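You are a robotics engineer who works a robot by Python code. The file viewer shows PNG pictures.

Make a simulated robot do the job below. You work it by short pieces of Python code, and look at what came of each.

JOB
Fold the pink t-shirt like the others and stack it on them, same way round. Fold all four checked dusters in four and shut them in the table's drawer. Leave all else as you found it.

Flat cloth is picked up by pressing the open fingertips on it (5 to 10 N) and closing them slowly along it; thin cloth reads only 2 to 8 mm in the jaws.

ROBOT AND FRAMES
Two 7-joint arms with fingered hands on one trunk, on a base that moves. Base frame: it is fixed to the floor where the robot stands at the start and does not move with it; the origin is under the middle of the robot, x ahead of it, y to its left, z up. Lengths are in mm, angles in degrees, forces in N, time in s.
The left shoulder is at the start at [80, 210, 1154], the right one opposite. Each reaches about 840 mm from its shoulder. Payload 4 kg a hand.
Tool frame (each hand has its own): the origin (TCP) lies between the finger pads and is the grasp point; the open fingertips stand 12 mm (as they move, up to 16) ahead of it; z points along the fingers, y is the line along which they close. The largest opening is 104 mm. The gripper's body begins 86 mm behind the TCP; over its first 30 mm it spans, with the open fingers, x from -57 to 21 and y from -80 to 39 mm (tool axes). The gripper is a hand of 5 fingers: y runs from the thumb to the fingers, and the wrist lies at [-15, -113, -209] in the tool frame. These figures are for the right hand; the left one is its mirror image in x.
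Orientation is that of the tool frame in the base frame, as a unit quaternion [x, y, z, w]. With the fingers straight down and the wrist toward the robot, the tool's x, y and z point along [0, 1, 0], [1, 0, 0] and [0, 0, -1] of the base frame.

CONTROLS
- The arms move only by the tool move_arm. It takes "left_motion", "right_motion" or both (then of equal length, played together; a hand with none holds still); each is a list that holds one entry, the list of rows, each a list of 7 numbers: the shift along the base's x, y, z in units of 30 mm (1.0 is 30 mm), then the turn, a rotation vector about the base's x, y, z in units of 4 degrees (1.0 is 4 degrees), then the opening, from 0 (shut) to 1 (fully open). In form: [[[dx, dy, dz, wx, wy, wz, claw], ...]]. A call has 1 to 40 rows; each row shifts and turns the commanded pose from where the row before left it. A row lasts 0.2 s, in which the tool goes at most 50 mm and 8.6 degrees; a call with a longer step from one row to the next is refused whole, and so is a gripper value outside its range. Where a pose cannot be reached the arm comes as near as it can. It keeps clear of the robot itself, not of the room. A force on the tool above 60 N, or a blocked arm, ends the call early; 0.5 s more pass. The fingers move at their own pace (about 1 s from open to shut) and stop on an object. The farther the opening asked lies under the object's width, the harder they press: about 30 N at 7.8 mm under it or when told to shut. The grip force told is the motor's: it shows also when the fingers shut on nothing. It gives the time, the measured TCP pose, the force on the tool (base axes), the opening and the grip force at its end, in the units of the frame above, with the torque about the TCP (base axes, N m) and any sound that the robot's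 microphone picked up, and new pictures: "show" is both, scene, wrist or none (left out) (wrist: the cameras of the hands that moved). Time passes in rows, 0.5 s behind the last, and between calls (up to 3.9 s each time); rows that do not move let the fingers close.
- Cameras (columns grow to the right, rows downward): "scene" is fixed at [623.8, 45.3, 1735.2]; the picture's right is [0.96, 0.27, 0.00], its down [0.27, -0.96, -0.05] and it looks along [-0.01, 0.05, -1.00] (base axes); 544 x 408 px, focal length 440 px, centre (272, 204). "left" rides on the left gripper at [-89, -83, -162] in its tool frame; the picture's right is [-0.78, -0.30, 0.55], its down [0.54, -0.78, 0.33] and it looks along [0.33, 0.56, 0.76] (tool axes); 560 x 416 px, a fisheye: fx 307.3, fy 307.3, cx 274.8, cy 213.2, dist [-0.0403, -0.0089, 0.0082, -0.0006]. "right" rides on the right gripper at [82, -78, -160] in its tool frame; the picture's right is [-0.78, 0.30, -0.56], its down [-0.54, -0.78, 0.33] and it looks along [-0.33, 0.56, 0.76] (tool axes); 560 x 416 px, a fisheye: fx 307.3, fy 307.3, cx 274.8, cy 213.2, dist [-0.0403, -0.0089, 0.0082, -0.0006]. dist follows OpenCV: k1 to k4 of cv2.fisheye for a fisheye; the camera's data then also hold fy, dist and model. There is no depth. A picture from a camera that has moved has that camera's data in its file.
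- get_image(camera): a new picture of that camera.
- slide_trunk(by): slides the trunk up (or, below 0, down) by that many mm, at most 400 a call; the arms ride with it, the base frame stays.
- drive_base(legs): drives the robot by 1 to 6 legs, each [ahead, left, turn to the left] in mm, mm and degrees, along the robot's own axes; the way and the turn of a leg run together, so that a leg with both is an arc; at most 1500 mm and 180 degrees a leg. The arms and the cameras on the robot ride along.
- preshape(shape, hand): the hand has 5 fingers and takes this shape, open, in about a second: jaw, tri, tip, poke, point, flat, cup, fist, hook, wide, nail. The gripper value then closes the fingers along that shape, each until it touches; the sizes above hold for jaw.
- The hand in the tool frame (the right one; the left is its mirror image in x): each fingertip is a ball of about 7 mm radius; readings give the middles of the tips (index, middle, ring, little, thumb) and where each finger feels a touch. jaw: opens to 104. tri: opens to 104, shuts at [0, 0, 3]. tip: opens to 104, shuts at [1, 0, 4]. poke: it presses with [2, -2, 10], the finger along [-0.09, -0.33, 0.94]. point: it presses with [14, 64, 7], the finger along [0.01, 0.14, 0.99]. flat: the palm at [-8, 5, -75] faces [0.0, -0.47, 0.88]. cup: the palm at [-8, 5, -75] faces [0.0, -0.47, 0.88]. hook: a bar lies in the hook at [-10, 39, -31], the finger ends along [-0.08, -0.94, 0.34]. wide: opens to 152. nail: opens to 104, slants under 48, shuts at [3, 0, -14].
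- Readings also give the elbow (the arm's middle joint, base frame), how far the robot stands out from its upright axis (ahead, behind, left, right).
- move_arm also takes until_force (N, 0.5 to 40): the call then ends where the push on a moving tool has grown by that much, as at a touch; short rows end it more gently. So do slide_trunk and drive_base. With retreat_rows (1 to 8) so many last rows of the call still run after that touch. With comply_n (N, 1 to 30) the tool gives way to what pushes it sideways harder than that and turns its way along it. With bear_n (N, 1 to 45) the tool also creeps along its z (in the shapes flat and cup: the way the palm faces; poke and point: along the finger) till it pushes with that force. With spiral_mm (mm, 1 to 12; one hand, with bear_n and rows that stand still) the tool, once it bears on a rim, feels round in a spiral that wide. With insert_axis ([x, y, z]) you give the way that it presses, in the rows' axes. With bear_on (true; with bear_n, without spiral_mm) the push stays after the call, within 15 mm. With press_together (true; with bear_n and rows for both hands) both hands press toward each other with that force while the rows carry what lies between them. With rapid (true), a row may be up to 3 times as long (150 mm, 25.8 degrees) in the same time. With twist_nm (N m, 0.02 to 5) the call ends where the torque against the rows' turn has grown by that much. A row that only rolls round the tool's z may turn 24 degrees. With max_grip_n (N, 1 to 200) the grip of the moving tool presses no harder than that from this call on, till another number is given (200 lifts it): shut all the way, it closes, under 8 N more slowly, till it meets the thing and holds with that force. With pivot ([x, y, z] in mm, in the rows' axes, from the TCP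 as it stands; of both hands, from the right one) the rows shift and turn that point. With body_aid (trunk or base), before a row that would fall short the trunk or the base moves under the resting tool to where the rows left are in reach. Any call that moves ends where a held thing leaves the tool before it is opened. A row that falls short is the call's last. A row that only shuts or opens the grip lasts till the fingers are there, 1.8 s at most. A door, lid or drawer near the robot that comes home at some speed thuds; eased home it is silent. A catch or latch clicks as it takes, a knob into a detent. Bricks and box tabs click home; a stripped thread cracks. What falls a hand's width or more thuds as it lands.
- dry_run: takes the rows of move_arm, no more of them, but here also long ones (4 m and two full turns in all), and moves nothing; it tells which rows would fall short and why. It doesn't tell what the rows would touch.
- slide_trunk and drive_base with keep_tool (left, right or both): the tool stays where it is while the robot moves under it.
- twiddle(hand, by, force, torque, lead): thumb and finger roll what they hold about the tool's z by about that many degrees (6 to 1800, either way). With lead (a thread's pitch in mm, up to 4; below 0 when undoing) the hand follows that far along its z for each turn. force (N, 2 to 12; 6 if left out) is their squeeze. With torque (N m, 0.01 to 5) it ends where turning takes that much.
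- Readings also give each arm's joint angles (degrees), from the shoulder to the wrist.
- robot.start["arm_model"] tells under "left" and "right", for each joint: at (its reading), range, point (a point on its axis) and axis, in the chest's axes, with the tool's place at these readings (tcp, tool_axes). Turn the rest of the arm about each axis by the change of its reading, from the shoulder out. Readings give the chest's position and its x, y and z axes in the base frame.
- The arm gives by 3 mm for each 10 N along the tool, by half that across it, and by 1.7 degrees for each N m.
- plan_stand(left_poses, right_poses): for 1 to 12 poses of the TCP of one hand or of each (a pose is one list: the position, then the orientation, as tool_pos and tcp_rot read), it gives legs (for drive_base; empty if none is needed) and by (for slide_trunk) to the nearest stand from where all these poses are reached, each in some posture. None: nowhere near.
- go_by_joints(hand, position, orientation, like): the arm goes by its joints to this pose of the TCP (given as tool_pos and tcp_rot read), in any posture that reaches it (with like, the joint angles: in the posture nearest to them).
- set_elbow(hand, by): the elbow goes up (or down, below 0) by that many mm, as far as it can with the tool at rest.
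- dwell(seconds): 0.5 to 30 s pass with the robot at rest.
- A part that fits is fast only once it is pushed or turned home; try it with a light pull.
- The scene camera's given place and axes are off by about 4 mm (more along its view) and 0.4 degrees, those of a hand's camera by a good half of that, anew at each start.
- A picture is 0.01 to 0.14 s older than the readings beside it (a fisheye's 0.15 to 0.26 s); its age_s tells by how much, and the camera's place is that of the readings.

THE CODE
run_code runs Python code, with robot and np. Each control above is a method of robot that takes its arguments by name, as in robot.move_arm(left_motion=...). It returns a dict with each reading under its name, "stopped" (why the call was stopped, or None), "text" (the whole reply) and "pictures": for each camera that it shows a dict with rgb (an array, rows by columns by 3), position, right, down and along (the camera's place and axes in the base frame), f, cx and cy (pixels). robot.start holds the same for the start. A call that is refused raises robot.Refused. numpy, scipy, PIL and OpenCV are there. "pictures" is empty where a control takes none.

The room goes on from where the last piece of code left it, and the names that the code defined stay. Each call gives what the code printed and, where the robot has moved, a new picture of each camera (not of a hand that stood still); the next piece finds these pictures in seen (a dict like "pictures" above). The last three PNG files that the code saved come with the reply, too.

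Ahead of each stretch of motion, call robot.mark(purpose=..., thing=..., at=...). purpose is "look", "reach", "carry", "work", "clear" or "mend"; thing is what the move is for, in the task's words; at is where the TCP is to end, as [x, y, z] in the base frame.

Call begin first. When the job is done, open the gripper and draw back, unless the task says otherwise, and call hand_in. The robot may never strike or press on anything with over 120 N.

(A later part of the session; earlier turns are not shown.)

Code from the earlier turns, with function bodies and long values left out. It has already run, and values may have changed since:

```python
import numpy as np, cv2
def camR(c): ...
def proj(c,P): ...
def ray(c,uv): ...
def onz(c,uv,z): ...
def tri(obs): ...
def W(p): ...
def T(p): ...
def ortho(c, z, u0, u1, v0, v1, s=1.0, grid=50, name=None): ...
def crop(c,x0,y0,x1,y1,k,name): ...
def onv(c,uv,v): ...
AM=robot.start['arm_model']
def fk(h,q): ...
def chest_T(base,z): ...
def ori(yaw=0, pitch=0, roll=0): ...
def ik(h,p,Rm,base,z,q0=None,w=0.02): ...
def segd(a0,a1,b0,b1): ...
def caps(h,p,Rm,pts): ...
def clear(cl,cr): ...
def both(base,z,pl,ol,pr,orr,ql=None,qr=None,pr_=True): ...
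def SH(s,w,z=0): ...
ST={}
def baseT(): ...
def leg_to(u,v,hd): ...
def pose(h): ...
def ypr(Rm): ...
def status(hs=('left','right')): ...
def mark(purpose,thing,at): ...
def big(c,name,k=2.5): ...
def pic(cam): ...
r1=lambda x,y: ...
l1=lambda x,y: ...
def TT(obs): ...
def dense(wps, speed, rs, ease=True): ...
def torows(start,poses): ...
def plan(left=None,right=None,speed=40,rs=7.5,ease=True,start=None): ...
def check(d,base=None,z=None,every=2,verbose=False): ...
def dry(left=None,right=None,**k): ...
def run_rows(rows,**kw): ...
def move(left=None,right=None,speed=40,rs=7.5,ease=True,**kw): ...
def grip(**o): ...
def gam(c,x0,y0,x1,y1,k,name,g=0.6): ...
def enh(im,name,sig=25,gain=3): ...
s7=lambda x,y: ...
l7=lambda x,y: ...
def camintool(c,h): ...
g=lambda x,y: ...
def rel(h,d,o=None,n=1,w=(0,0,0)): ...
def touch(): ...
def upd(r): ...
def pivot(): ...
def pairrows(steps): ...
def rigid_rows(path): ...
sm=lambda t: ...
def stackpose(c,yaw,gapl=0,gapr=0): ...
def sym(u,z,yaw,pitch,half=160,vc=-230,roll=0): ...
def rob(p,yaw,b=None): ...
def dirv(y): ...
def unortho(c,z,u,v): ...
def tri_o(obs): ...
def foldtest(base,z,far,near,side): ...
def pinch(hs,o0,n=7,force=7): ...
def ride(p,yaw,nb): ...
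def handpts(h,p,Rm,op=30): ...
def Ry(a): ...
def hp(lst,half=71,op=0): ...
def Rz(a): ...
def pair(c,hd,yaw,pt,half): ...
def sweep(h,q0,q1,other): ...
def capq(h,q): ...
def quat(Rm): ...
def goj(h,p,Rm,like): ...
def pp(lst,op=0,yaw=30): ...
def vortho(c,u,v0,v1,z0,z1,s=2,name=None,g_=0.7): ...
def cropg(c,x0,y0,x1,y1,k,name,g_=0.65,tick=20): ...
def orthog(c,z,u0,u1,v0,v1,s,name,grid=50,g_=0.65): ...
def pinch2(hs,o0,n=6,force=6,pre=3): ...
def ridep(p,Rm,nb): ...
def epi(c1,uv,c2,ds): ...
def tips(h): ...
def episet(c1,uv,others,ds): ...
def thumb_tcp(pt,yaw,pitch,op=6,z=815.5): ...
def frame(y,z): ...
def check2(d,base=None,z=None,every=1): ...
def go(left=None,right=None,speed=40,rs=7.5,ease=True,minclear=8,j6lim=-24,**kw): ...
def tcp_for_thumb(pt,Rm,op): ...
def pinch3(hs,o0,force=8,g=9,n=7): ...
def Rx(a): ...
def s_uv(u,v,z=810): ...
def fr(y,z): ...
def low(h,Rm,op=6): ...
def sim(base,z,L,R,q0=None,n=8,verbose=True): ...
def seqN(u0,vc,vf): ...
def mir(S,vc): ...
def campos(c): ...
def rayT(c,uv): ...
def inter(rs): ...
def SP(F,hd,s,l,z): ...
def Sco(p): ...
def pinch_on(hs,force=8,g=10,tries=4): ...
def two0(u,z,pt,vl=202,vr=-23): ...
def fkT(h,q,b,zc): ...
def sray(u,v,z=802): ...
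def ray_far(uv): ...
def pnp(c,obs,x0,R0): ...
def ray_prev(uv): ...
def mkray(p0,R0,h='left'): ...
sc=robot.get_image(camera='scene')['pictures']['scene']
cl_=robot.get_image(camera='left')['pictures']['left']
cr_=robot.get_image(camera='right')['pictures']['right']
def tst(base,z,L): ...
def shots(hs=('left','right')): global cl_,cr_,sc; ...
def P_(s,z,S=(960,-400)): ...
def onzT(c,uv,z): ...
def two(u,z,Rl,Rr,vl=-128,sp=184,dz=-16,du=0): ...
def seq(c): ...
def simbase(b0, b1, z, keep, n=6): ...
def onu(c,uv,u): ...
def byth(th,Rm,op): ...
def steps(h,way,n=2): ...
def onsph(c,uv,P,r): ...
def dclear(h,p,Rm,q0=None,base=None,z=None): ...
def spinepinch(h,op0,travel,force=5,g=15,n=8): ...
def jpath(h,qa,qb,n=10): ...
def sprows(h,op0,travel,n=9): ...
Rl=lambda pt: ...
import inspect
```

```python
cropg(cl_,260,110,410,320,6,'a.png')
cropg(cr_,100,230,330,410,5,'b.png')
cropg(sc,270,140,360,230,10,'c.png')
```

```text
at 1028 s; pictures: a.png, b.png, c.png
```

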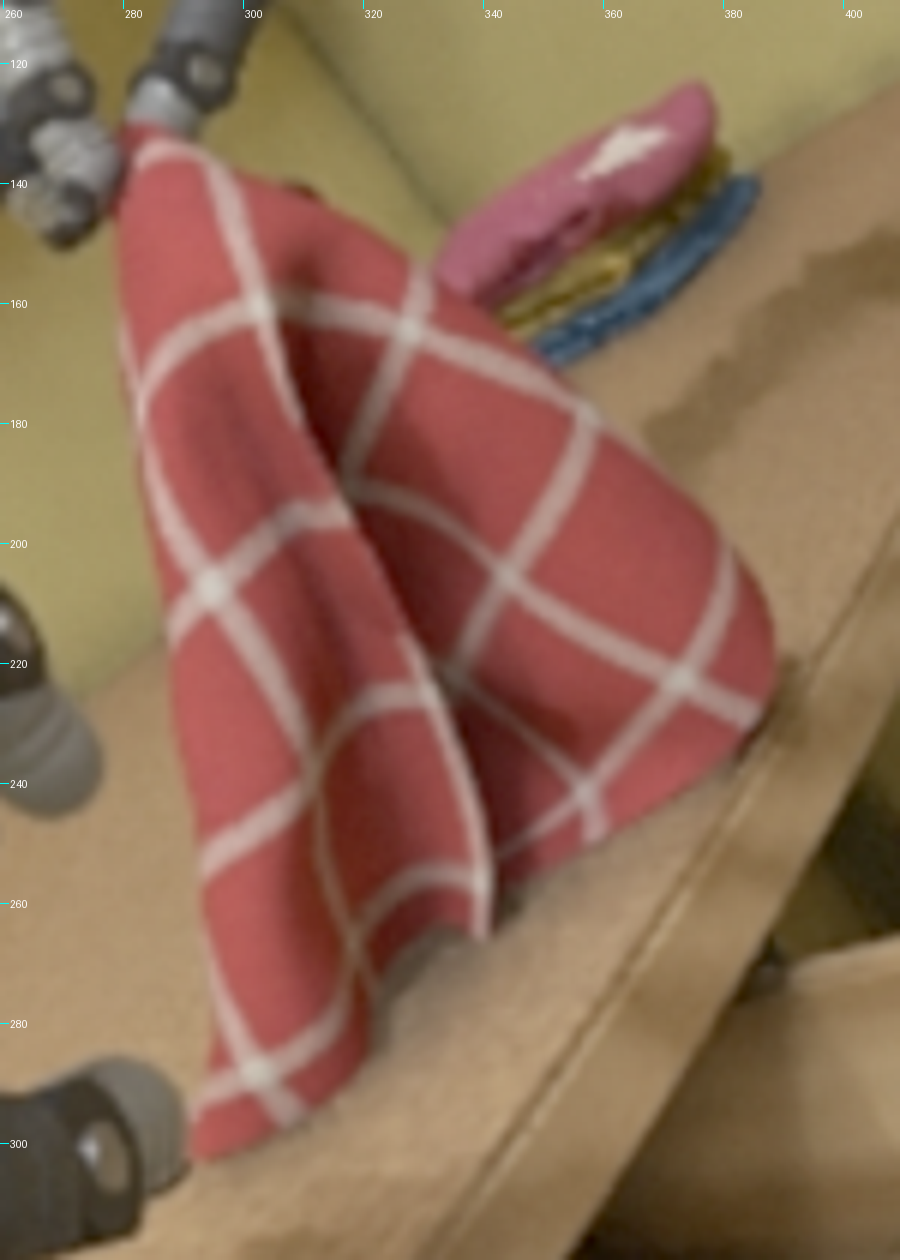

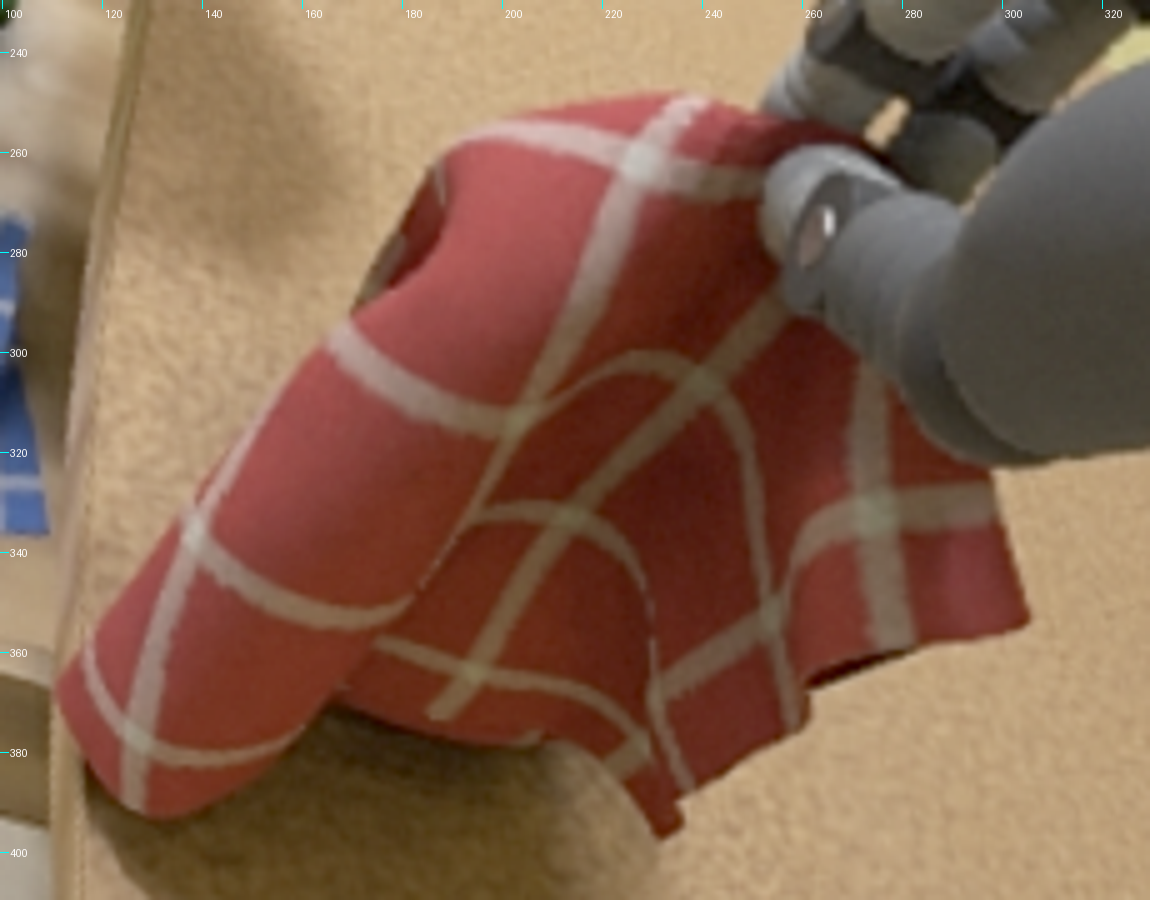

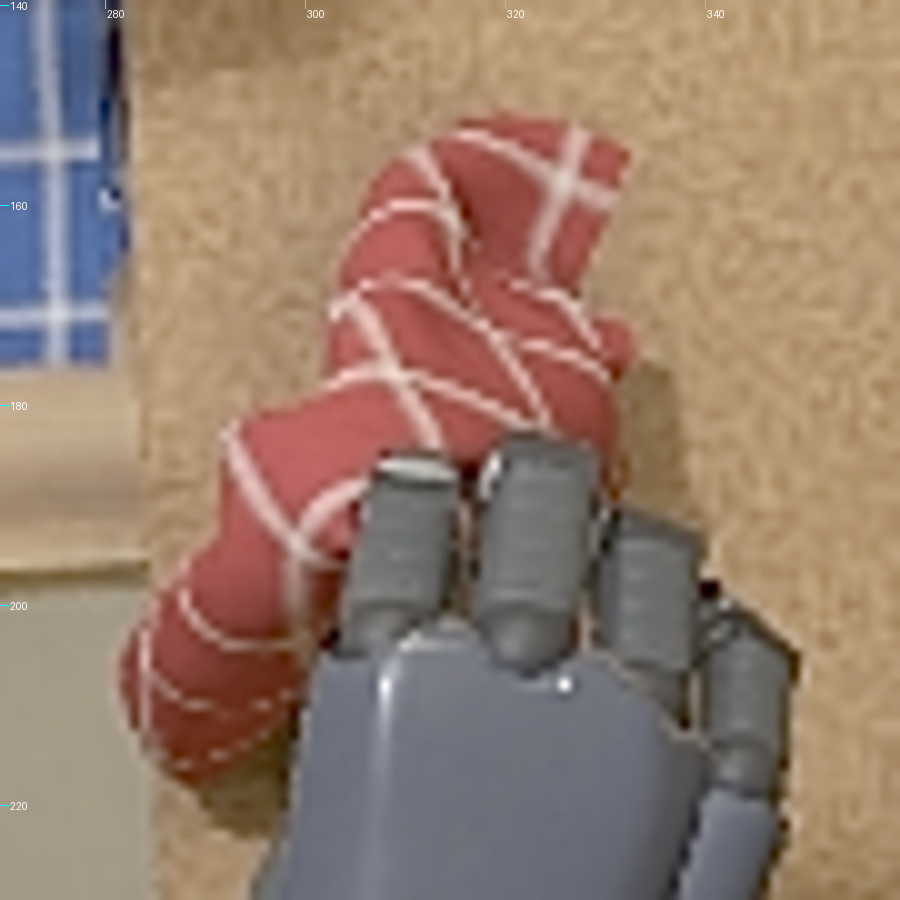

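```python
print(fr([1,0,0],[0,0,-1]))
def shake(az,dip,tilt=0):
    # left hand: tool z heading az (deg, from +u to +v), dipping by dip; tool x down
    a=np.radians(az); d=np.radians(dip)
    z=np.array([np.cos(a)*np.cos(d),np.sin(a)*np.cos(d),-np.sin(d)])
    y=np.array([-np.sin(a),np.cos(a),0.])
    return fr(y,z)
print(shake(-58,20))
for az in (-45,-58,-70):
  for dip in (10,25):
    Rs=shake(az,dip); E=np.array([690,-10,915.])
    print('az',az,'dip',dip)
    L=[(E-90*Rs[:,2],Rs),(E+10*Rs[:,2],Rs),(np.array([720,100,975.]),ori(0,20,-35)),(np.array([720,115,935.]),ori(0,30,-25)),(np.array([625,115,812.]),ori(0,35,-25))]
    Pr=np.array([690,-70,1065.])
    Rr=[(Pr,ori(90+az,30,0)),(Pr,ori(90+az,30,0)),(np.array([720,-85,975.]),ori(0,25,15)),(np.array([720,-70,935.]),ori(0,30,15)),(np.array([625,-70,812.]),ori(0,35,15))]
    sim((134.7,9.4,0.3),1160,L,Rr)
```

```text
[[-0.  1.  0.]
 [ 1.  0.  0.]
 [ 0.  0. -1.]]
[[-0.2  0.8  0.5]
 [ 0.3  0.5 -0.8]
 [-0.9 -0.  -0.3]]
az -45 dip 10
0 clr 148 ('fing', 'fing') err [0, 0] top 0 um 731 [[-80, -16, 43, 113, 130, 38, -36], [-9, 45, 16, 102, 36, -95, -32]]
1 clr 109 ('fore', 'up') err [0, 0] top 0 um 731 [[-76, 10, 49, 93, 126, 26, -50], [-9, 45, 16, 102, 36, -95, -32]]
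2 clr 96 ('fing', 'fing') err [0, 0] top 0 um 761 [[42, 108, -124, 100, 163, 18, -13], [-23, 29, 18, 106, 2, -71, 4]]
3 clr 91 ('cam', 'cam') err [0, 0] top 0 um 759 [[38, 103, -132, 103, 159, 38, -21], [-26, 19, 18, 105, 1, -55, 7]]
4 clr 91 ('cam', 'cam') err [0, 0] top 0 um 738 [[42, 77, -147, 103, 134, 62, -22], [-27, -13, 8, 106, -16, -21, 31]]
az -45 dip 25
0 clr 129 ('fing', 'fing') err [0, 0] top 0 um 731 [[-99, 1, 70, 119, 152, 54, -81], [-9, 45, 16, 102, 36, -95, -32]]
1 clr 103 ('cam', 'fing') err [0, 0] top 0 um 731 [[-85, 23, 65, 98, 143, 38, -90], [-9, 45, 16, 102, 36, -95, -32]]
2 clr 97 ('fing', 'fing') err [21, 0] top 0 um 761 [[30, 120, -143, 100, 141, 26, 26], [-23, 29, 18, 106, 2, -71, 4]]
3 clr 91 ('cam', 'cam') err [0, 0] top 0 um 759 [[26, 113, -147, 103, 156, 44, 0], [-26, 19, 18, 105, 1, -55, 7]]
4 clr 91 ('cam', 'cam') err [0, 0] top 0 um 738 [[41, 78, -147, 103, 134, 63, -21], [-27, -13, 8, 106, -16, -21, 31]]
az -58 dip 10
0 clr 152 ('fing', 'fing') err [0, 0] top 0 um 725 [[-94, -27, 63, 110, 158, 22, -50], [-14, 42, 16, 109, 22, -90, -22]]
1 clr 114 ('fing', 'fing') err [16, 0] top 0 um 725 [[25, 10, -55, 95, 158, 21, -66], [-14, 42, 16, 109, 22, -90, -22]]
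2 clr 95 ('fing', 'fing') err [0, 0] top 0 um 761 [[43, 108, -123, 100, 164, 18, -14], [-23, 29, 19, 106, 2, -71, 4]]
3 clr 91 ('cam', 'cam') err [0, 0] top 0 um 759 [[39, 103, -131, 103, 160, 38, -22], [-27, 19, 19, 105, 1, -55, 6]]
4 clr 91 ('cam', 'cam') err [0, 0] top 0 um 738 [[43, 77, -146, 103, 133, 61, -23], [-28, -13, 9, 106, -16, -21, 32]]
az -58 dip 25
0 clr 134 ('fing', 'fing') err [31, 0] top 0 um 725 [[-107, -29, 71, 118, 164, 44, -61], [-14, 42, 16, 109, 22, -90, -22]]
1 clr 112 ('hand', 'fing') err [37, 0] top 0 um 725 [[36, 39, -89, 99, 164, 48, -46], [-14, 42, 16, 109, 22, -90, -22]]
2 clr 97 ('fing', 'fing') err [14, 0] top 0 um 761 [[29, 121, -145, 100, 140, 27, 28], [-23, 29, 19, 106, 2, -71, 4]]
3 clr 91 ('cam', 'cam') err [0, 0] top 0 um 759 [[26, 113, -147, 103, 156, 44, 0], [-27, 19, 19, 105, 1, -55, 6]]
4 clr 91 ('cam', 'cam') err [0, 0] top 0 um 738 [[41, 78, -147, 103, 134, 63, -21], [-28, -13, 9, 106, -16, -21, 32]]
az -70 dip 10
0 clr 155 ('fing', 'fing') err [0, 0] top 0 um 721 [[-100, -5, 98, 103, 61, -37, 30], [-20, 40, 13, 113, 6, -87, -12]]
1 clr 114 ('fing', 'fing') err [45, 0] top 0 um 727 [[-107, 0, 90, 98, 44, -20, 40], [-20, 40, 13, 113, 6, -87, -12]]
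2 clr 95 ('fing', 'fing') err [88, 0] top 0 um 761 [[-107, -50, 90, 110, 47, -31, 42], [-23, 29, 19, 106, 2, -71, 4]]
3 clr 91 ('cam', 'cam') err [84, 0] top 0 um 759 [[-107, -33, 90, 109, 23, -31, 35], [-26, 19, 18, 105, 1, -55, 6]]
4 clr 91 ('cam', 'cam') err [42, 0] top 0 um 738 [[-70, -23, 49, 103, 8, -12, 31], [-27, -13, 9, 106, -16, -21, 32]]
az -70 dip 25
0 clr 124 ('up', 'up') err [0, 0] top 0 um 721 [[-66, 30, 81, 111, 26, -70, 18], [-20, 40, 13, 113, 6, -87, -12]]
1 clr 107 ('fore', 'up') err [0, 0] top 0 um 727 [[-74, 34, 80, 97, 19, -52, 18], [-20, 40, 13, 113, 6, -87, -12]]
2 clr 92 ('up', 'up') err [0, 0] top 0 um 761 [[-39, 42, 57, 100, 15, -80, -16], [-23, 29, 19, 106, 2, -71, 4]]
3 clr 91 ('cam', 'cam') err [0, 0] top 0 um 759 [[-48, 29, 61, 103, 20, -61, -22], [-26, 19, 18, 105, 1, -55, 6]]
4 clr 91 ('cam', 'cam') err [0, 0] top 0 um 738 [[-57, -19, 42, 103, 30, -14, 3], [-27, -13, 9, 106, -16, -21, 32]]
at 1028 s; pictures: none, as the robot has not moved
```

```python
for az,dip in ((-75,25),(-80,30),(-85,25),(-80,40)):
    Rs=shake(az,dip); E=np.array([690,-20,915.])
    print('az',az,'dip',dip)
    L=[(E-100*Rs[:,2],Rs),(E+10*Rs[:,2],Rs),(np.array([720,100,975.]),ori(0,15,-40)),(np.array([720,115,935.]),ori(0,22,-30)),(np.array([625,115,812.]),ori(0,28,-28))]
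    Pr=np.array([690,-80,1065.])
    Rr=[(Pr,ori(90+az,25,0)),(Pr,ori(90+az,25,0)),(np.array([720,-85,975.]),ori(0,25,10)),(np.array([720,-70,935.]),ori(0,28,10)),(np.array([625,-70,812.]),ori(0,30,10))]
    sim((134.7,9.4,0.3),1160,L,Rr)
```

```text
az -75 dip 25
0 clr 142 ('fing', 'fing') err [32, 0] top 0 um 723 [[-107, -33, 90, 111, 45, -35, 64], [-19, 43, 10, 111, 0, -93, -7]]
1 clr 113 ('hand', 'fing') err [70, 0] top 0 um 731 [[-66, 28, 68, 95, 25, -54, 21], [-19, 43, 10, 111, 0, -93, -7]]
2 clr 96 ('cam', 'cam') err [0, 0] top 0 um 765 [[-33, 41, 52, 97, 19, -84, -9], [-22, 29, 13, 106, -4, -72, 7]]
3 clr 93 ('cam', 'cam') err [0, 0] top 0 um 764 [[-38, 32, 52, 100, 20, -71, -16], [-24, 21, 13, 104, -7, -59, 11]]
4 clr 85 ('cam', 'cam') err [0, 0] top 0 um 745 [[-53, -14, 45, 104, 39, -28, -5], [-29, -9, 8, 108, -22, -34, 34]]
az -80 dip 30
0 clr 135 ('fing', 'fing') err [58, 0] top 0 um 722 [[-107, -40, 90, 111, 53, -36, 59], [-20, 43, 8, 112, -7, -92, -3]]
1 clr 101 ('cam', 'cam') err [90, 0] top 0 um 736 [[-107, -2, 90, 105, 30, -37, 42], [-20, 43, 8, 112, -7, -92, -3]]
2 clr 85 ('cam', 'cam') err [97, 0] top 0 um 765 [[-107, -54, 90, 108, 59, -30, 40], [-21, 29, 12, 106, -4, -72, 7]]
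3 clr 93 ('cam', 'cam') err [89, 0] top 0 um 764 [[-107, -41, 90, 108, 38, -33, 36], [-24, 21, 12, 104, -7, -59, 11]]
4 clr 85 ('cam', 'cam') err [55, 0] top 0 um 745 [[-80, -26, 59, 104, 21, -20, 27], [-28, -9, 7, 108, -21, -33, 34]]
az -85 dip 25
0 clr 143 ('fing', 'fing') err [56, 0] top 0 um 732 [[-107, -42, 90, 105, 73, -32, 43], [-21, 43, 5, 111, -13, -92, 2]]
1 clr 111 ('cam', 'cam') err [91, 0] top 0 um 740 [[-107, -7, 90, 102, 47, -35, 34], [-21, 43, 5, 111, -13, -92, 2]]
2 clr 91 ('cam', 'cam') err [96, 0] top 0 um 765 [[-107, -54, 90, 108, 59, -30, 40], [-20, 29, 11, 106, -4, -72, 8]]
3 clr 93 ('cam', 'cam') err [89, 0] top 0 um 764 [[-107, -41, 90, 108, 38, -33, 36], [-22, 21, 10, 104, -6, -59, 12]]
4 clr 85 ('cam', 'cam') err [55, 0] top 0 um 745 [[-80, -26, 59, 104, 21, -20, 27], [-26, -9, 5, 108, -21, -33, 33]]
az -80 dip 40
0 clr 96 ('cam', 'cam') err [91, 0] top 0 um 722 [[-107, -43, 90, 116, 46, -42, 64], [-20, 43, 8, 112, -7, -92, -3]]
1 clr 76 ('cam', 'cam') err [104, 0] top 0 um 737 [[-61, 36, 62, 95, 8, -67, 17], [-20, 43, 8, 112, -7, -92, -3]]
2 clr 69 ('cam', 'cam') err [0, 0] top 0 um 765 [[-35, 43, 55, 97, 17, -85, -11], [-21, 29, 12, 106, -4, -72, 7]]
3 clr 93 ('cam', 'cam') err [0, 0] top 0 um 764 [[-40, 34, 56, 100, 19, -72, -18], [-24, 21, 12, 104, -7, -59, 11]]
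4 clr 85 ('cam', 'cam') err [0, 0] top 0 um 745 [[-57, -15, 48, 104, 38, -27, -2], [-28, -9, 7, 108, -21, -33, 34]]
at 1028 s; pictures: none, as the robot has not moved
```

```python
import types
fs=[(k,str(inspect.signature(v))) for k,v in list(globals().items()) if isinstance(v,types.FunctionType)]
print(fs)
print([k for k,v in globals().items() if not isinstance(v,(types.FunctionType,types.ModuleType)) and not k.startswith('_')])
import dis
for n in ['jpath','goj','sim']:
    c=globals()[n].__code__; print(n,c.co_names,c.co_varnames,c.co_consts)
```

```text
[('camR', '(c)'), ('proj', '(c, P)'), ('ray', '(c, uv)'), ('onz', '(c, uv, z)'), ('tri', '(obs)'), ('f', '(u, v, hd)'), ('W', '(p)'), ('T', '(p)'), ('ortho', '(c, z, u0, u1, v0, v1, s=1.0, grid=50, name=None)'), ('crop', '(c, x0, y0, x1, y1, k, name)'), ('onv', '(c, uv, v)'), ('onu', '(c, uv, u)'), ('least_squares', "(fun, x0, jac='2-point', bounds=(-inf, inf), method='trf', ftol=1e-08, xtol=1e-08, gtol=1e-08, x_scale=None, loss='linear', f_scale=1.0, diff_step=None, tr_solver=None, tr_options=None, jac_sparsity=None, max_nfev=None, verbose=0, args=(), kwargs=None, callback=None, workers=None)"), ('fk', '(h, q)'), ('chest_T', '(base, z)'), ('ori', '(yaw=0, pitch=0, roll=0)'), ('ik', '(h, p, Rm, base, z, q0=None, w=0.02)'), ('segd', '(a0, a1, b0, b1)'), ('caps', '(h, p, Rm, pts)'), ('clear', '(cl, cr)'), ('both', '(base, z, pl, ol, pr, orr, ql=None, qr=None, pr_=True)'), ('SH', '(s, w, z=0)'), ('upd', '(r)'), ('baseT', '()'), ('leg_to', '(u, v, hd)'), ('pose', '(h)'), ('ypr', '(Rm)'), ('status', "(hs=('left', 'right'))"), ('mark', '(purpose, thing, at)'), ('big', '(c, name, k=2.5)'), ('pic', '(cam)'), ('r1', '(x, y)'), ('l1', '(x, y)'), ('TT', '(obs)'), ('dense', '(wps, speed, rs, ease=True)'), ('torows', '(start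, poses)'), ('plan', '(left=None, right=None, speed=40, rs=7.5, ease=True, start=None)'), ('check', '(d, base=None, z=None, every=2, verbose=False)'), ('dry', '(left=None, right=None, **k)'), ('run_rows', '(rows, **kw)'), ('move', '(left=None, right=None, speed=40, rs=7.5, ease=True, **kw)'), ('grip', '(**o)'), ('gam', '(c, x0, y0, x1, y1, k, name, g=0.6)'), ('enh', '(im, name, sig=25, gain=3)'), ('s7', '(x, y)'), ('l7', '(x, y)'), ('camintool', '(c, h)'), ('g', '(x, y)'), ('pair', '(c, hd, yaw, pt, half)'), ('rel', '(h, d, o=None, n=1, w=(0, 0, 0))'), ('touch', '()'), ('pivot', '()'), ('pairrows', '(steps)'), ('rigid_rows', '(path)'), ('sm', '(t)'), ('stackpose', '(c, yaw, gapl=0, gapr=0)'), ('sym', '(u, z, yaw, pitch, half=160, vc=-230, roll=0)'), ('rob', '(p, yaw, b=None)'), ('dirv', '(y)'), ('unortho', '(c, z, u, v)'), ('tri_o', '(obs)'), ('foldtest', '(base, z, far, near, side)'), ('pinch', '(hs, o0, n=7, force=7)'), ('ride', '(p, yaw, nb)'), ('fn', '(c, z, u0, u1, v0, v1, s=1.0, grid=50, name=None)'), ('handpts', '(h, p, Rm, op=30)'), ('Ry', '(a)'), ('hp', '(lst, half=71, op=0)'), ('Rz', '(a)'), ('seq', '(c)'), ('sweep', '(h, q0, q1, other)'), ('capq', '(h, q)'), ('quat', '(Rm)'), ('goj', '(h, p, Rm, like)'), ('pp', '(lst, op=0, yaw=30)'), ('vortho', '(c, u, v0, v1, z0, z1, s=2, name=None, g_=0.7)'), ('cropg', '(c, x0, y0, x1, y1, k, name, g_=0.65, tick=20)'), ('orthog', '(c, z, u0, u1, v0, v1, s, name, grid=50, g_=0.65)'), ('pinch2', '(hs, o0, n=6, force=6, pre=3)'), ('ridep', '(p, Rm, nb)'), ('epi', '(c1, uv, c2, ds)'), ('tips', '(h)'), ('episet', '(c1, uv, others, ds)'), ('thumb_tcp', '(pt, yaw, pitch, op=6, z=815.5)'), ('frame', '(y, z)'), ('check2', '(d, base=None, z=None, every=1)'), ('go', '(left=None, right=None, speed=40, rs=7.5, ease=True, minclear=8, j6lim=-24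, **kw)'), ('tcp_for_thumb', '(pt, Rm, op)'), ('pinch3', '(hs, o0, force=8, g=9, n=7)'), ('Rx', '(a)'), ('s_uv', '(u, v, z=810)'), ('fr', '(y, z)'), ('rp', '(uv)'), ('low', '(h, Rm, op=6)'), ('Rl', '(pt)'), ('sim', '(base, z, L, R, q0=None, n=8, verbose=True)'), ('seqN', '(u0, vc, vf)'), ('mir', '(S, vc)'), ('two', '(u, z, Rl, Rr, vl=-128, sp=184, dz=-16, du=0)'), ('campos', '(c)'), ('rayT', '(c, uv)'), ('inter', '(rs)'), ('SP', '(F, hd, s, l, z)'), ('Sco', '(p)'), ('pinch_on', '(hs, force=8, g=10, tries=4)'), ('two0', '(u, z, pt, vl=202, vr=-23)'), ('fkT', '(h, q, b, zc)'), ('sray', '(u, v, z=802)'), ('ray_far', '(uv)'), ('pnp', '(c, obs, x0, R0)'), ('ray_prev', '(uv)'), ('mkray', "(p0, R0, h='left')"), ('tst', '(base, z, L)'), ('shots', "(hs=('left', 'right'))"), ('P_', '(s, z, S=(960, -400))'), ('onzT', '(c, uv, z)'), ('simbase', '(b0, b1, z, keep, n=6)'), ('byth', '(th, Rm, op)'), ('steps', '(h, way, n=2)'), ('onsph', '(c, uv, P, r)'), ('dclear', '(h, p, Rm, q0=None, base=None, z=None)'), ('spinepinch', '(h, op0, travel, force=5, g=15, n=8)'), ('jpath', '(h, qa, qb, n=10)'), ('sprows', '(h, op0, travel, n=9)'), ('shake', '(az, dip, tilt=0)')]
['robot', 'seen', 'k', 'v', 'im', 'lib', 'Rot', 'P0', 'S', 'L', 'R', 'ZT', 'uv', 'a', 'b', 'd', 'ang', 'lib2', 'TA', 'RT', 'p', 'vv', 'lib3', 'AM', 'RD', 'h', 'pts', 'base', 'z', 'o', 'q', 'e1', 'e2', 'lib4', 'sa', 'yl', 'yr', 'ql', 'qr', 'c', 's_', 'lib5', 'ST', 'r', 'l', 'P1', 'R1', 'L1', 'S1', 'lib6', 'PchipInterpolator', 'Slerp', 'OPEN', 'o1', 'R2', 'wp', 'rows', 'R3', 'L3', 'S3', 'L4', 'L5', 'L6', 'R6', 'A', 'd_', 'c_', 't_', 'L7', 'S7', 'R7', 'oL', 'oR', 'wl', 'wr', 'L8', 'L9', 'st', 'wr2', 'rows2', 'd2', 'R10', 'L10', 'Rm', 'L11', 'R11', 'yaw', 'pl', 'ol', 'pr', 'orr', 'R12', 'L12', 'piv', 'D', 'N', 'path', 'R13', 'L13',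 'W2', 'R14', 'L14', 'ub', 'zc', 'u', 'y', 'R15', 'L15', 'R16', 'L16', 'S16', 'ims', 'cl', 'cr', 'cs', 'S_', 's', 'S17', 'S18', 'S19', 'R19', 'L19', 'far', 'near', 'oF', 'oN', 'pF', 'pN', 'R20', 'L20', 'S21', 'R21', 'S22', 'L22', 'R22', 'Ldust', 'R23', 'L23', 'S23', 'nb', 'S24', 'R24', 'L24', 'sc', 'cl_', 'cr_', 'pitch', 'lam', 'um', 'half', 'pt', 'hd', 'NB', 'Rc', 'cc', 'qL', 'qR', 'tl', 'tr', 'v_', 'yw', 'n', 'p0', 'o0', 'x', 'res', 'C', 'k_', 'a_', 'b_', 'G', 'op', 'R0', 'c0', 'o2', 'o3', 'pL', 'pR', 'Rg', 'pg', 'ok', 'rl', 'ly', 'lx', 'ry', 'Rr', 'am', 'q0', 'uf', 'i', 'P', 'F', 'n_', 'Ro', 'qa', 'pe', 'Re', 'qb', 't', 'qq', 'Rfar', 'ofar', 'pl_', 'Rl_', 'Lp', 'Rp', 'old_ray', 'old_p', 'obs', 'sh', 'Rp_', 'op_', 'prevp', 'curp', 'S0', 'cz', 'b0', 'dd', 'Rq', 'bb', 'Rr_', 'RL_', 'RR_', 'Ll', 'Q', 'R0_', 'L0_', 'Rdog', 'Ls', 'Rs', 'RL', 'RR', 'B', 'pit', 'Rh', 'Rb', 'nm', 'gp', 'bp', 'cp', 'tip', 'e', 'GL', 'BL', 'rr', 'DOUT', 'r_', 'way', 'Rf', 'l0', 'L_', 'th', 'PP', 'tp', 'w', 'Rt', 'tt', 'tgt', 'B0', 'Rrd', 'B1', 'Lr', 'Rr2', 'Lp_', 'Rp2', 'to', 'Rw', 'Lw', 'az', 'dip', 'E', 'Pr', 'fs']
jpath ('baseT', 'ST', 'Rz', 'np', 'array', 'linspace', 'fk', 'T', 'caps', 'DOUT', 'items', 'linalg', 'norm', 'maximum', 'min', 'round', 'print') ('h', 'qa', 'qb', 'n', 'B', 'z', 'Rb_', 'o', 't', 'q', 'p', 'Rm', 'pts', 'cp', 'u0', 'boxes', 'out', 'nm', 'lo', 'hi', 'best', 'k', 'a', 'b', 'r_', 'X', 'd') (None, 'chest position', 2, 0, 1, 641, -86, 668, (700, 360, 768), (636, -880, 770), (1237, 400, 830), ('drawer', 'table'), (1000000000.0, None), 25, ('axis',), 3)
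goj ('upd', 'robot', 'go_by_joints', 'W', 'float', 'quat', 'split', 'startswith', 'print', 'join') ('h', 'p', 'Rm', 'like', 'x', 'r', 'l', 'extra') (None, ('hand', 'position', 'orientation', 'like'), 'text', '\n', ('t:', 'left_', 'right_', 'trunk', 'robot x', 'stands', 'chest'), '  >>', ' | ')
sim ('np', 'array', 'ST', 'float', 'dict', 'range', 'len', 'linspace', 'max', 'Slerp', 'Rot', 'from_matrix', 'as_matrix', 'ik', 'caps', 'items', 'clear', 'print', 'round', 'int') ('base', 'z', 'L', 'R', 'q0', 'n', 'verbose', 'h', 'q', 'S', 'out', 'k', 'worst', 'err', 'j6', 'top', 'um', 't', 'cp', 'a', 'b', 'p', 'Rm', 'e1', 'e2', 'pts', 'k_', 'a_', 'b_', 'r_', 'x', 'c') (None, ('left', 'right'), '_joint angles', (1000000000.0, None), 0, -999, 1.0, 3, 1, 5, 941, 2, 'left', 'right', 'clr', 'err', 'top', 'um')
at 1028 s; pictures: none, as the robot has not moved
```

```python
def show(nm):
    v=globals()[nm]
    try:
        if isinstance(v,(list,tuple)) and isinstance(v[0],(list,tuple)) and np.shape(v[0][1])==(3,3):
            print(nm,[(np.round(e[0]).tolist(),np.round(ypr(e[1])).tolist(),e[2] if len(e)>2 else None) for e in v])
        elif np.shape(v)==(3,3): print(nm,'R',np.round(ypr(v)))
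        else: print(nm,str(v)[:200])
    except Exception as e: print(nm,'?',str(v)[:200])
for nm in ['Lp','Rp','Ll','Ls','RL','RR','RL_','RR_','L_','Lr','Rr2','Lp_','Rp2','Rw','Lw','way','wl','wr','Rdog','Rf','B0','B1','NB','nb','Q','GL','BL','PP']: show(nm)
```

```text
Lp [([619.0, -177.0, 872.0], [76.0, -14.0, -59.0], None), ([619, -140, 862], [79.0, -24.0, -58.0], None), ([617, -110, 840], [83.0, -32.0, -57.0], None)]
Rp [([697.0, -182.0, 862.0], [74.0, -12.0, -2.0], None), ([696, -140, 850], [81.0, -20.0, -9.0], None), ([695, -105, 829], [87.0, -26.0, -16.0], None)]
Ll [(279.5, 317.5), (316.2, 308.7), (351.2, 293), (366.7, 282.5), (280.5, 354.7), (320.5, 343), (351.2, 327.8), (368, 315.8), (287.8, 386.2), (325.5, 378.7), (353.8, 361.2), (374.3, 345.8)]
Ls [([640, -217, 914], [24.0, -0.0, -52.0], None), ([660, -222, 912], [48.0, -0.0, -68.0], None), ([660, -222, 912], [48.0, -0.0, -68.0], None)]
RL R [ 83. -32. -57.]
RR R [ 87. -26. -16.]
RL_ R [-20.  10.  48.]
RR_ R [ 8. -0. 14.]
L_ [(346.7, 283.5), (336, 253.5), (321.5, 230), (311.8, 215), (309.7, 310), (309, 283), (293.7, 255.5), (281.5, 232.5), (278.5, 282), (270, 258.5)]
Lr ? (array([568.5, 317.3, 880. ]), array([[ 0.4,  0.9,  0.1],
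       [ 0.9, -0.4, -0. ],
       [ 0. ,  0.1, -1. ]]))
Rr2 ? (array([ 708.5, -135.7,  885. ]), array([[-1. ,  0. ,  0. ],
       [ 0. ,  1. ,  0.1],
       [ 0. ,  0.1, -1. ]]))
Lp_ ? (array([562.8, 272.1, 882. ]), array([[ 0.4,  0.9,  0.1],
       [ 0.9, -0.4, -0. ],
       [ 0. ,  0.1, -1. ]]))
Rp2 ? (array([ 708.5, -179.4,  885. ]), array([[-1. ,  0. ,  0. ],
       [ 0. ,  1. ,  0.1],
       [ 0. ,  0.1, -1. ]]))
Rw [([850.0, -0.0, 988.0], [73.0, 35.0, -1.0], None), ([800, -20, 960], [76.0, 35.0, -0.0], None), ([745, -70, 935], [82.0, 35.0, 0.0], None), ([705, -125, 890], [88.0, 33.0, -0.0], None), ([690, -165, 850], [89.0, 28.0, 0.0], None), ([683, -195, 820], [89.0, 22.0, 0.0], None)]
Lw [([631.0, 231.0, 952.0], [-39.0, 36.0, -0.0], None), ([520, 150, 930], [-62.0, 36.0, -0.0], None), ([425, 40, 890], [-86.0, 36.0, -0.0], None), ([415, 10, 842], [-90.0, 36.0, -0.0], None), ([415, 45, 790], [-90.0, 34.0, 0.0], None), ([415, 85, 740], [-90.0, 30.0, -0.0], None), ([415, 105, 710], [-90.0, 27.0, -0.0], None)]
way [([415, -12, 830], [-90.0, 37.0, 0.0], 0), ([415, -8, 817], [-90.0, 37.0, 0.0], 0), ([415, 32, 803], [-90.0, 37.0, 0.0], 0), ([415, 70, 776], [-90.0, 35.0, 0.0], 0), ([415, 102, 743], [-90.0, 31.0, 0.0], 0), ([415, 128, 713], [-90.0, 28.0, 0.0], 0)]
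wl [([866, -12, 895], [77.0, -20.0, -60.0], 0), ([863, -50, 920], [38.0, -0.0, -52.0], 0), ([860, -66, 922], [0.0, -0.0, -48.0], 0)]
wr [([890, -350, 930], [30.0, 12.0, 10.0], 40), ([882, -280, 915], [15.0, 6.0, 22.0], 40), ([878, -225, 905], [5.0, 2.0, 32.0], 40)]
Rdog R [-19.  12.  45.]
Rf R [-90.  28.  -0.]
B0 [134.7   9.4   0.3]
B1 (130, 0, 0)
NB (415, -85, 0)
nb (185, -230, 0)
Q {'1,7': ((171, 351), (673, -297)), '1,6': ((134, 337), (668, -277)), '2,7': ((154, 317), (703, -274)), 'top e7': ((176, 365), (661, -302)), 'D': ((173, 390), (648, -292)), 'bot e6': ((158, 368), (655,
GL [([628.0, 158.0, 804.0], [-4.0, 40.0, 0.0], 64), ([649.0, 157.0, 803.0], [-4.0, 40.0, 0.0], 66), ([649.0, 157.0, 810.0], [-4.0, 40.0, 0.0], 52), ([642.0, 158.0, 817.0], [-4.0, 40.0, 0.0], 32), ([640.0, 158.0, 820.0], [-4.0, 40.0, 0.0], 16), ([637.0, 159.0, 818.0], [-4.0, 40.0, 0.0], 4)]
BL [([631.0, -165.0, 813.0], [15.0, 41.0, 0.0], 74), ([651.0, -162.0, 812.0], [15.0, 41.0, 0.0], 76), ([650.0, -162.0, 816.0], [15.0, 41.0, 0.0], 60), ([644.0, -163.0, 820.0], [15.0, 41.0, 0.0], 40), ([641.0, -164.0, 822.0], [15.0, 41.0, 0.0], 20), ([637.0, -166.0, 818.0], [15.0, 41.0, 0.0], 4)]
PP {'B1': ((253.5, 145.5), (208, 210), (450, 182)), 'B2': ((238, 144), (191, 233.5), (471, 184)), 'B3': ((222.3, 142), (178, 255.5), (491, 178)), 'C1': ((251.5, 162), (227.5, 240), None), 'C2': ((236, 15
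at 1028 s; pictures: none, as the robot has not moved
```

```python
dv=237
for B,cz in (((134.7,9.4,0.3),1160),((174,9.4,0),1160),((174,9.4,0),1200)):
    print(B,cz)
    L=[(np.array([625,145,812.]),ori(0,28,-28)),(np.array([600,20,880.]),ori(45,10,-50)),(np.array([622,-345+dv,812.]),ori(76,0,-55)),(np.array([622,-335+dv,900.]),ori(76,0,-58)),(np.array([619,-177+dv,872.]),ori(76,-14,-59)),(np.array([617,-110+dv,840.]),ori(83,-32,-57))]
    Rr=[(np.array([625,-43,812.]),ori(0,30,10)),(np.array([690,-200,900.]),ori(40,15,5)),(np.array([720,-420+dv,900.]),ori(74,10,0)),(np.array([700,-335+dv,890.]),ori(74,0,0)),(np.array([697,-182+dv,862.]),ori(74,-12,-2)),(np.array([695,-105+dv,829.]),ori(87,-26,-16))]
    out=sim(B,cz,L,Rr,q0={'left':np.array([-57,-19,42,103,30,-14,3.]),'right':np.array([-27,-13,9,106,-16,-21,32.])})
print(out)
```

```text
(134.7, 9.4, 0.3) 1160
0 clr 88 ('cam', 'cam') err [0, 0] top 0 um 657 [[-69, -22, 59, 104, 45, -25, -2], [-29, -7, 3, 106, -29, -36, 41]]
1 clr 98 ('cam', 'cam') err [0, 0] top 0 um 744 [[-42, -2, -3, 111, -49, -64, 107], [4, 35, 21, 88, 36, -97, -51]]
2 clr -41 ('fore', 'up') err [0, 0] top 0 um 779 [[-59, 33, -6, 57, -59, -92, 158], [9, 53, 12, 59, 39, -107, -77]]
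3 clr -78 ('fore', 'up') err [0, 0] top 0 um 777 [[-58, 34, -7, 72, -62, -98, 146], [-2, 49, 6, 68, 32, -104, -65]]
4 clr -60 ('fore', 'up') err [0, 0] top 0 um 762 [[-45, 7, 1, 105, -50, -83, 141], [-20, 55, -3, 55, 21, -92, -48]]
5 clr 10 ('cam', 'cam') err [0, 0] top 0 um 758 [[-37, -2, 10, 112, -30, -75, 143], [-31, 61, -14, 39, 13, -81, -55]]
(174, 9.4, 0) 1160
0 clr 88 ('cam', 'cam') err [0, 0] top 0 um 657 [[-59, -30, 45, 110, 40, -19, 6], [-28, -14, -3, 111, -36, -37, 48]]
1 clr 98 ('cam', 'cam') err [0, 0] top 0 um 744 [[-3, -11, -44, 116, -57, -62, 107], [-1, 31, 29, 96, 35, -102, -52]]
2 clr -56 ('fore', 'up') err [0, 0] top 0 um 779 [[-43, 34, -42, 63, -39, -106, 166], [5, 47, 19, 71, 36, -113, -77]]
3 clr -91 ('fore', 'up') err [0, 0] top 0 um 777 [[-40, 36, -43, 77, -43, -114, 155], [-7, 43, 13, 79, 29, -110, -64]]
4 clr -70 ('fore', 'up') err [0, 0] top 0 um 762 [[-12, 2, -39, 111, -52, -89, 145], [-25, 48, 2, 67, 17, -97, -47]]
5 clr 10 ('cam', 'cam') err [0, 0] top 0 um 758 [[-2, -10, -27, 118, -35, -74, 143], [-35, 54, -10, 51, 8, -87, -53]]
(174, 9.4, 0) 1200
0 clr 88 ('cam', 'cam') err [0, 0] top 0 um 657 [[-64, -32, 44, 102, 41, -10, 7], [-24, -15, -6, 104, -43, -30, 56]]
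1 clr 98 ('cam', 'cam') err [0, 0] top 0 um 744 [[56, -57, -55, 110, -43, -9, 53], [-8, 28, 39, 93, 33, -98, -59]]
2 clr -49 ('fore', 'up') err [0, 0] top 0 um 779 [[79, -49, -94, 56, -121, -63, 165], [1, 44, 27, 68, 30, -111, -84]]
3 clr -108 ('fore', 'up') err [0, 0] top 0 um 777 [[73, -54, -94, 72, -120, -62, 154], [-12, 40, 21, 77, 24, -106, -71]]
4 clr -89 ('fore', 'up') err [0, 0] top 0 um 762 [[60, -51, -66, 105, -84, -34, 129], [-30, 45, 11, 64, 11, -92, -52]]
5 clr 10 ('cam', 'cam') err [0, 0] top 0 um 758 [[60, -41, -57, 112, -41, -41, 111], [-39, 51, -1, 48, 1, -81, -56]]
{'left': array([ 60.4, -41.4, -57.3, 112.4, -40.9, -41.5, 111.3]), 'right': array([-38.7,  51.1,  -0.6,  47.7,   0.8, -81.5, -56.3])}
at 1028 s; pictures: none, as the robot has not moved
```

```python
B=(134.7,9.4,0.3)
qa=np.array(ST['left_joint angles'],float) if 'left_joint angles' in ST else None
print(qa, AM['left'] if False else '')
am=robot.start['arm_model']['left']
print([ (j['range']) for j in (am['joints'] if 'joints' in am else [v for k,v in am.items() if isinstance(v,dict)])] if True else '')
for cz in (1160,):
  for az,dip in ((-78,10),(-78,0),(-65,5)):
    Rs=shake(az,dip); E=np.array([700,0,950.])
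    pre=E-110*Rs[:,2]
    qb,e1,e2=ik('left',pre,Rs,B,cz,np.array([-45,30,55,111,26,-70,18.]))[:3]
    print(az,dip,pre,np.round(qb),e1,e2)
    jpath('left',qa,np.array(qb),8)
    L=[(pre,Rs),(E+10*Rs[:,2],Rs),(np.array([715,80,985.]),ori(5,10,-45)),(np.array([725,125,975.]),ori(0,20,-8)),(np.array([725,125,935.]),ori(0,24,-8)),(np.array([625,125,812.]),ori(0,28,-8))]
    Pr=np.array([700,-60,1100.])
    Rr=[(Pr,ori(12,20,15)),(Pr,ori(12,20,15)),(np.array([715,-62,1030.]),ori(5,20,20)),(np.array([725,-62,975.]),ori(0,20,25)),(np.array([725,-62,935.]),ori(0,24,25)),(np.array([625,-62,812.]),ori(0,28,25))]
    sim(B,cz,L,Rr,q0={'left':np.array(qb),'right':np.array(ST['right_joint angles'],float)})
```

```text
[-88.6 -25.4  79.  102.3 100.8 -43.2 -75.1] 
[]
-78 10 [677.5 106.  969.1] [-40.  25.  67.  98.  53. -76.  14.] 0.002764601370061583 0.0007801275076726251
0.0 [593.  75. 888.] [188. 351. 891.] {'drawer': (91, 'fore'), 'table': (40, 'fing')}
0.1 [590.  72. 882.] [178. 318. 878.] {'drawer': (82, 'fore'), 'table': (36, 'fing')}
0.2 [590.  68. 881.] [175. 284. 869.] {'drawer': (75, 'fore'), 'table': (35, 'fing')}
0.4 [595.  65. 885.] [180. 250. 863.] {'drawer': (70, 'fore'), 'table': (34, 'fing')}
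0.5 [605.  64. 894.] [191. 218. 860.] {'drawer': (68, 'fore'), 'table': (36, 'fing')}
0.6 [619.  67. 907.] [208. 188. 861.] {'drawer': (67, 'fore'), 'table': (44, 'fing')}
0.8 [637.  74. 924.] [231. 163. 865.] {'drawer': (65, 'up'), 'table': (59, 'fing')}
0.9 [657.  87. 945.] [259. 143. 873.] {'drawer': (56, 'up'), 'table': (73, 'hand')}
1.0 [677. 106. 969.] [290. 129. 885.] {'drawer': (57, 'up'), 'table': (89, 'hand')}
0 clr 167 ('fing', 'fing') err [0, 0] top 0 um 742 [[-40, 25, 67, 98, 53, -76, 14], [-16, 54, 13, 103, 9, -100, 0]]
1 clr 112 ('fing', 'fing') err [0, 0] top 0 um 744 [[-57, 26, 65, 91, 47, -56, 15], [-16, 54, 13, 103, 9, -100, 0]]
2 clr 93 ('fing', 'fing') err [0, 0] top 0 um 760 [[-34, 40, 47, 99, 17, -84, 4], [-19, 41, 16, 103, 9, -86, 4]]
3 clr 72 ('cam', 'cam') err [0, 0] top 0 um 763 [[-34, 37, 33, 103, -10, -77, -6], [-20, 32, 19, 101, 11, -74, 6]]
4 clr 72 ('cam', 'cam') err [0, 0] top 0 um 763 [[-36, 28, 34, 103, -6, -65, -4], [-21, 23, 19, 101, 15, -61, 3]]
5 clr 72 ('cam', 'cam') err [0, 0] top 0 um 747 [[-45, -11, 27, 109, -13, -36, 28], [-27, -10, 15, 105, 20, -29, 5]]
-78 0 [677.1 107.6 950. ] [-46.  23.  76.  91.  66. -73.   7.] 0.0051438241371787145 0.0012967776232959386
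0.0 [593.  75. 888.] [188. 351. 891.] {'drawer': (91, 'fore'), 'table': (40, 'fing')}
0.1 [594.  77. 882.] [179. 320. 878.] {'drawer': (81, 'fore'), 'table': (34, 'fing')}
0.2 [598.  78. 880.] [176. 287. 869.] {'drawer': (72, 'fore'), 'table': (29, 'fing')}
0.4 [604.  78. 882.] [180. 254. 863.] {'drawer': (66, 'fore'), 'table': (26, 'fing')}
0.5 [614.  79. 888.] [189. 222. 860.] {'drawer': (62, 'fore'), 'table': (27, 'fing')}
0.6 [626.  82. 898.] [204. 192. 861.] {'drawer': (60, 'fore'), 'table': (33, 'fing')}
0.8 [641.  87. 912.] [224. 166. 865.] {'drawer': (60, 'fore'), 'table': (40, 'hand')}
0.9 [658.  95. 929.] [248. 143. 872.] {'drawer': (60, 'up'), 'table': (48, 'hand')}
1.0 [677. 108. 950.] [275. 126. 882.] {'drawer': (58, 'up'), 'table': (60, 'hand')}
0 clr 180 ('fing', 'fing') err [0, 0] top 0 um 742 [[-46, 23, 76, 91, 66, -73, 7], [-16, 54, 13, 103, 9, -100, 0]]
1 clr 110 ('fing', 'fing') err [0, 0] top 0 um 744 [[-61, 28, 74, 87, 60, -55, 6], [-16, 54, 13, 103, 9, -100, 0]]
2 clr 92 ('fing', 'fing') err [0, 0] top 0 um 760 [[-35, 41, 50, 99, 16, -84, 2], [-19, 41, 16, 103, 9, -86, 4]]
3 clr 72 ('cam', 'cam') err [0, 0] top 0 um 763 [[-36, 38, 35, 103, -10, -77, -7], [-20, 32, 19, 101, 11, -74, 6]]
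4 clr 72 ('cam', 'cam') err [0, 0] top 0 um 763 [[-38, 28, 37, 103, -6, -65, -5], [-21, 23, 19, 101, 15, -61, 3]]
5 clr 72 ('cam', 'cam') err [0, 0] top 0 um 747 [[-48, -11, 30, 109, -14, -36, 29], [-27, -10, 15, 105, 20, -29, 5]]
-65 5 [653.7  99.3 959.6] [-45.  -3.  48. 108.  61. -36.  31.] 0.010628171914383044 0.002054628713899373
0.0 [593.  75. 888.] [188. 351. 891.] {'drawer': (91, 'fore'), 'table': (40, 'fing')}
0.1 [591.  74. 883.] [177. 336. 885.] {'drawer': (85, 'fing'), 'table': (36, 'fing')}
0.2 [591.  73. 882.] [169. 321. 880.] {'drawer': (83, 'fing'), 'table': (35, 'fing')}
0.4 [594.  72. 886.] [164. 305. 876.] {'drawer': (83, 'fore'), 'table': (35, 'fing')}
0.5 [601.  72. 894.] [162. 288. 872.] {'drawer': (81, 'fore'), 'table': (38, 'fing')}
0.6 [612.  74. 905.] [163. 272. 868.] {'drawer': (81, 'fore'), 'table': (44, 'fing')}
0.8 [624.  79. 920.] [166. 257. 865.] {'drawer': (81, 'fore'), 'table': (55, 'hand')}
0.9 [638.  87. 938.] [171. 243. 863.] {'drawer': (81, 'fore'), 'table': (63, 'hand')}
1.0 [654.  99. 959.] [179. 230. 861.] {'drawer': (81, 'fore'), 'table': (75, 'hand')}
0 clr 172 ('fing', 'fing') err [0, 0] top 0 um 742 [[-45, -3, 48, 108, 61, -36, 31], [-16, 54, 13, 103, 9, -100, 0]]
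1 clr 112 ('fing', 'fing') err [0, 0] top 0 um 742 [[-53, 12, 43, 95, 41, -26, 40], [-16, 54, 13, 103, 9, -100, 0]]
2 clr 93 ('fing', 'fing') err [0, 0] top 0 um 760 [[-24, 35, 34, 99, 23, -81, 11], [-19, 41, 16, 103, 9, -86, 4]]
3 clr 72 ('cam', 'cam') err [0, 0] top 0 um 763 [[-24, 35, 20, 103, -6, -78, 1], [-20, 32, 19, 101, 11, -74, 6]]
4 clr 72 ('cam', 'cam') err [0, 0] top 0 um 763 [[-26, 25, 21, 103, -4, -66, 2], [-21, 23, 19, 101, 15, -61, 3]]
5 clr 72 ('cam', 'cam') err [0, 0] top 0 um 747 [[-31, -10, 16, 109, -12, -36, 23], [-27, -10, 15, 105, 20, -29, 5]]
at 1028 s; pictures: none, as the robot has not moved
```

```python
mark('mend','red duster',(700,-60,1100))
ok=go(right=[((695,-82,1030),ori(60,30,3),0),((702,-68,1082),ori(32,24,10),0),((700,-60,1100),ori(12,20,15),0)],speed=30,rs=6)
print(ok); status(); shots()
```

```text
rows 12 clear (162, ('fing', 'fing'), 0) j6max {'right': -98} err 0 shelf top 0 umax 749 vmin -349 zlow 988 {'right': [-13, 54, 8, 103, 12, -100, 3]}
  >> right joints allow a turn about the tool's z of: [130.0, -190.0] | stops so far: 1
True
t 1030.9 stopped None base [134.7   9.4   0.3] chest z 1159.7
  left [599.8  80.2 885.2] ypr [-54.8  47.9  -0.2] w 27.0 g 0.2 F [ 3.6 -0.8  0.3] q [-88 -25  79 102 101 -43 -75] elb [191.2 353.5 891. ]
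  right [ 699.8  -59.6 1100.5] ypr [12.  20.  14.9] w 3.1 g 14.6 F [-1.4  3.5 -0.8] q [ -11   54    7  104   13 -101    4] elb [ 442.8 -148.5  965. ]
at 1031 s; pictures: scene, right, s.png, l.png, r.png
```

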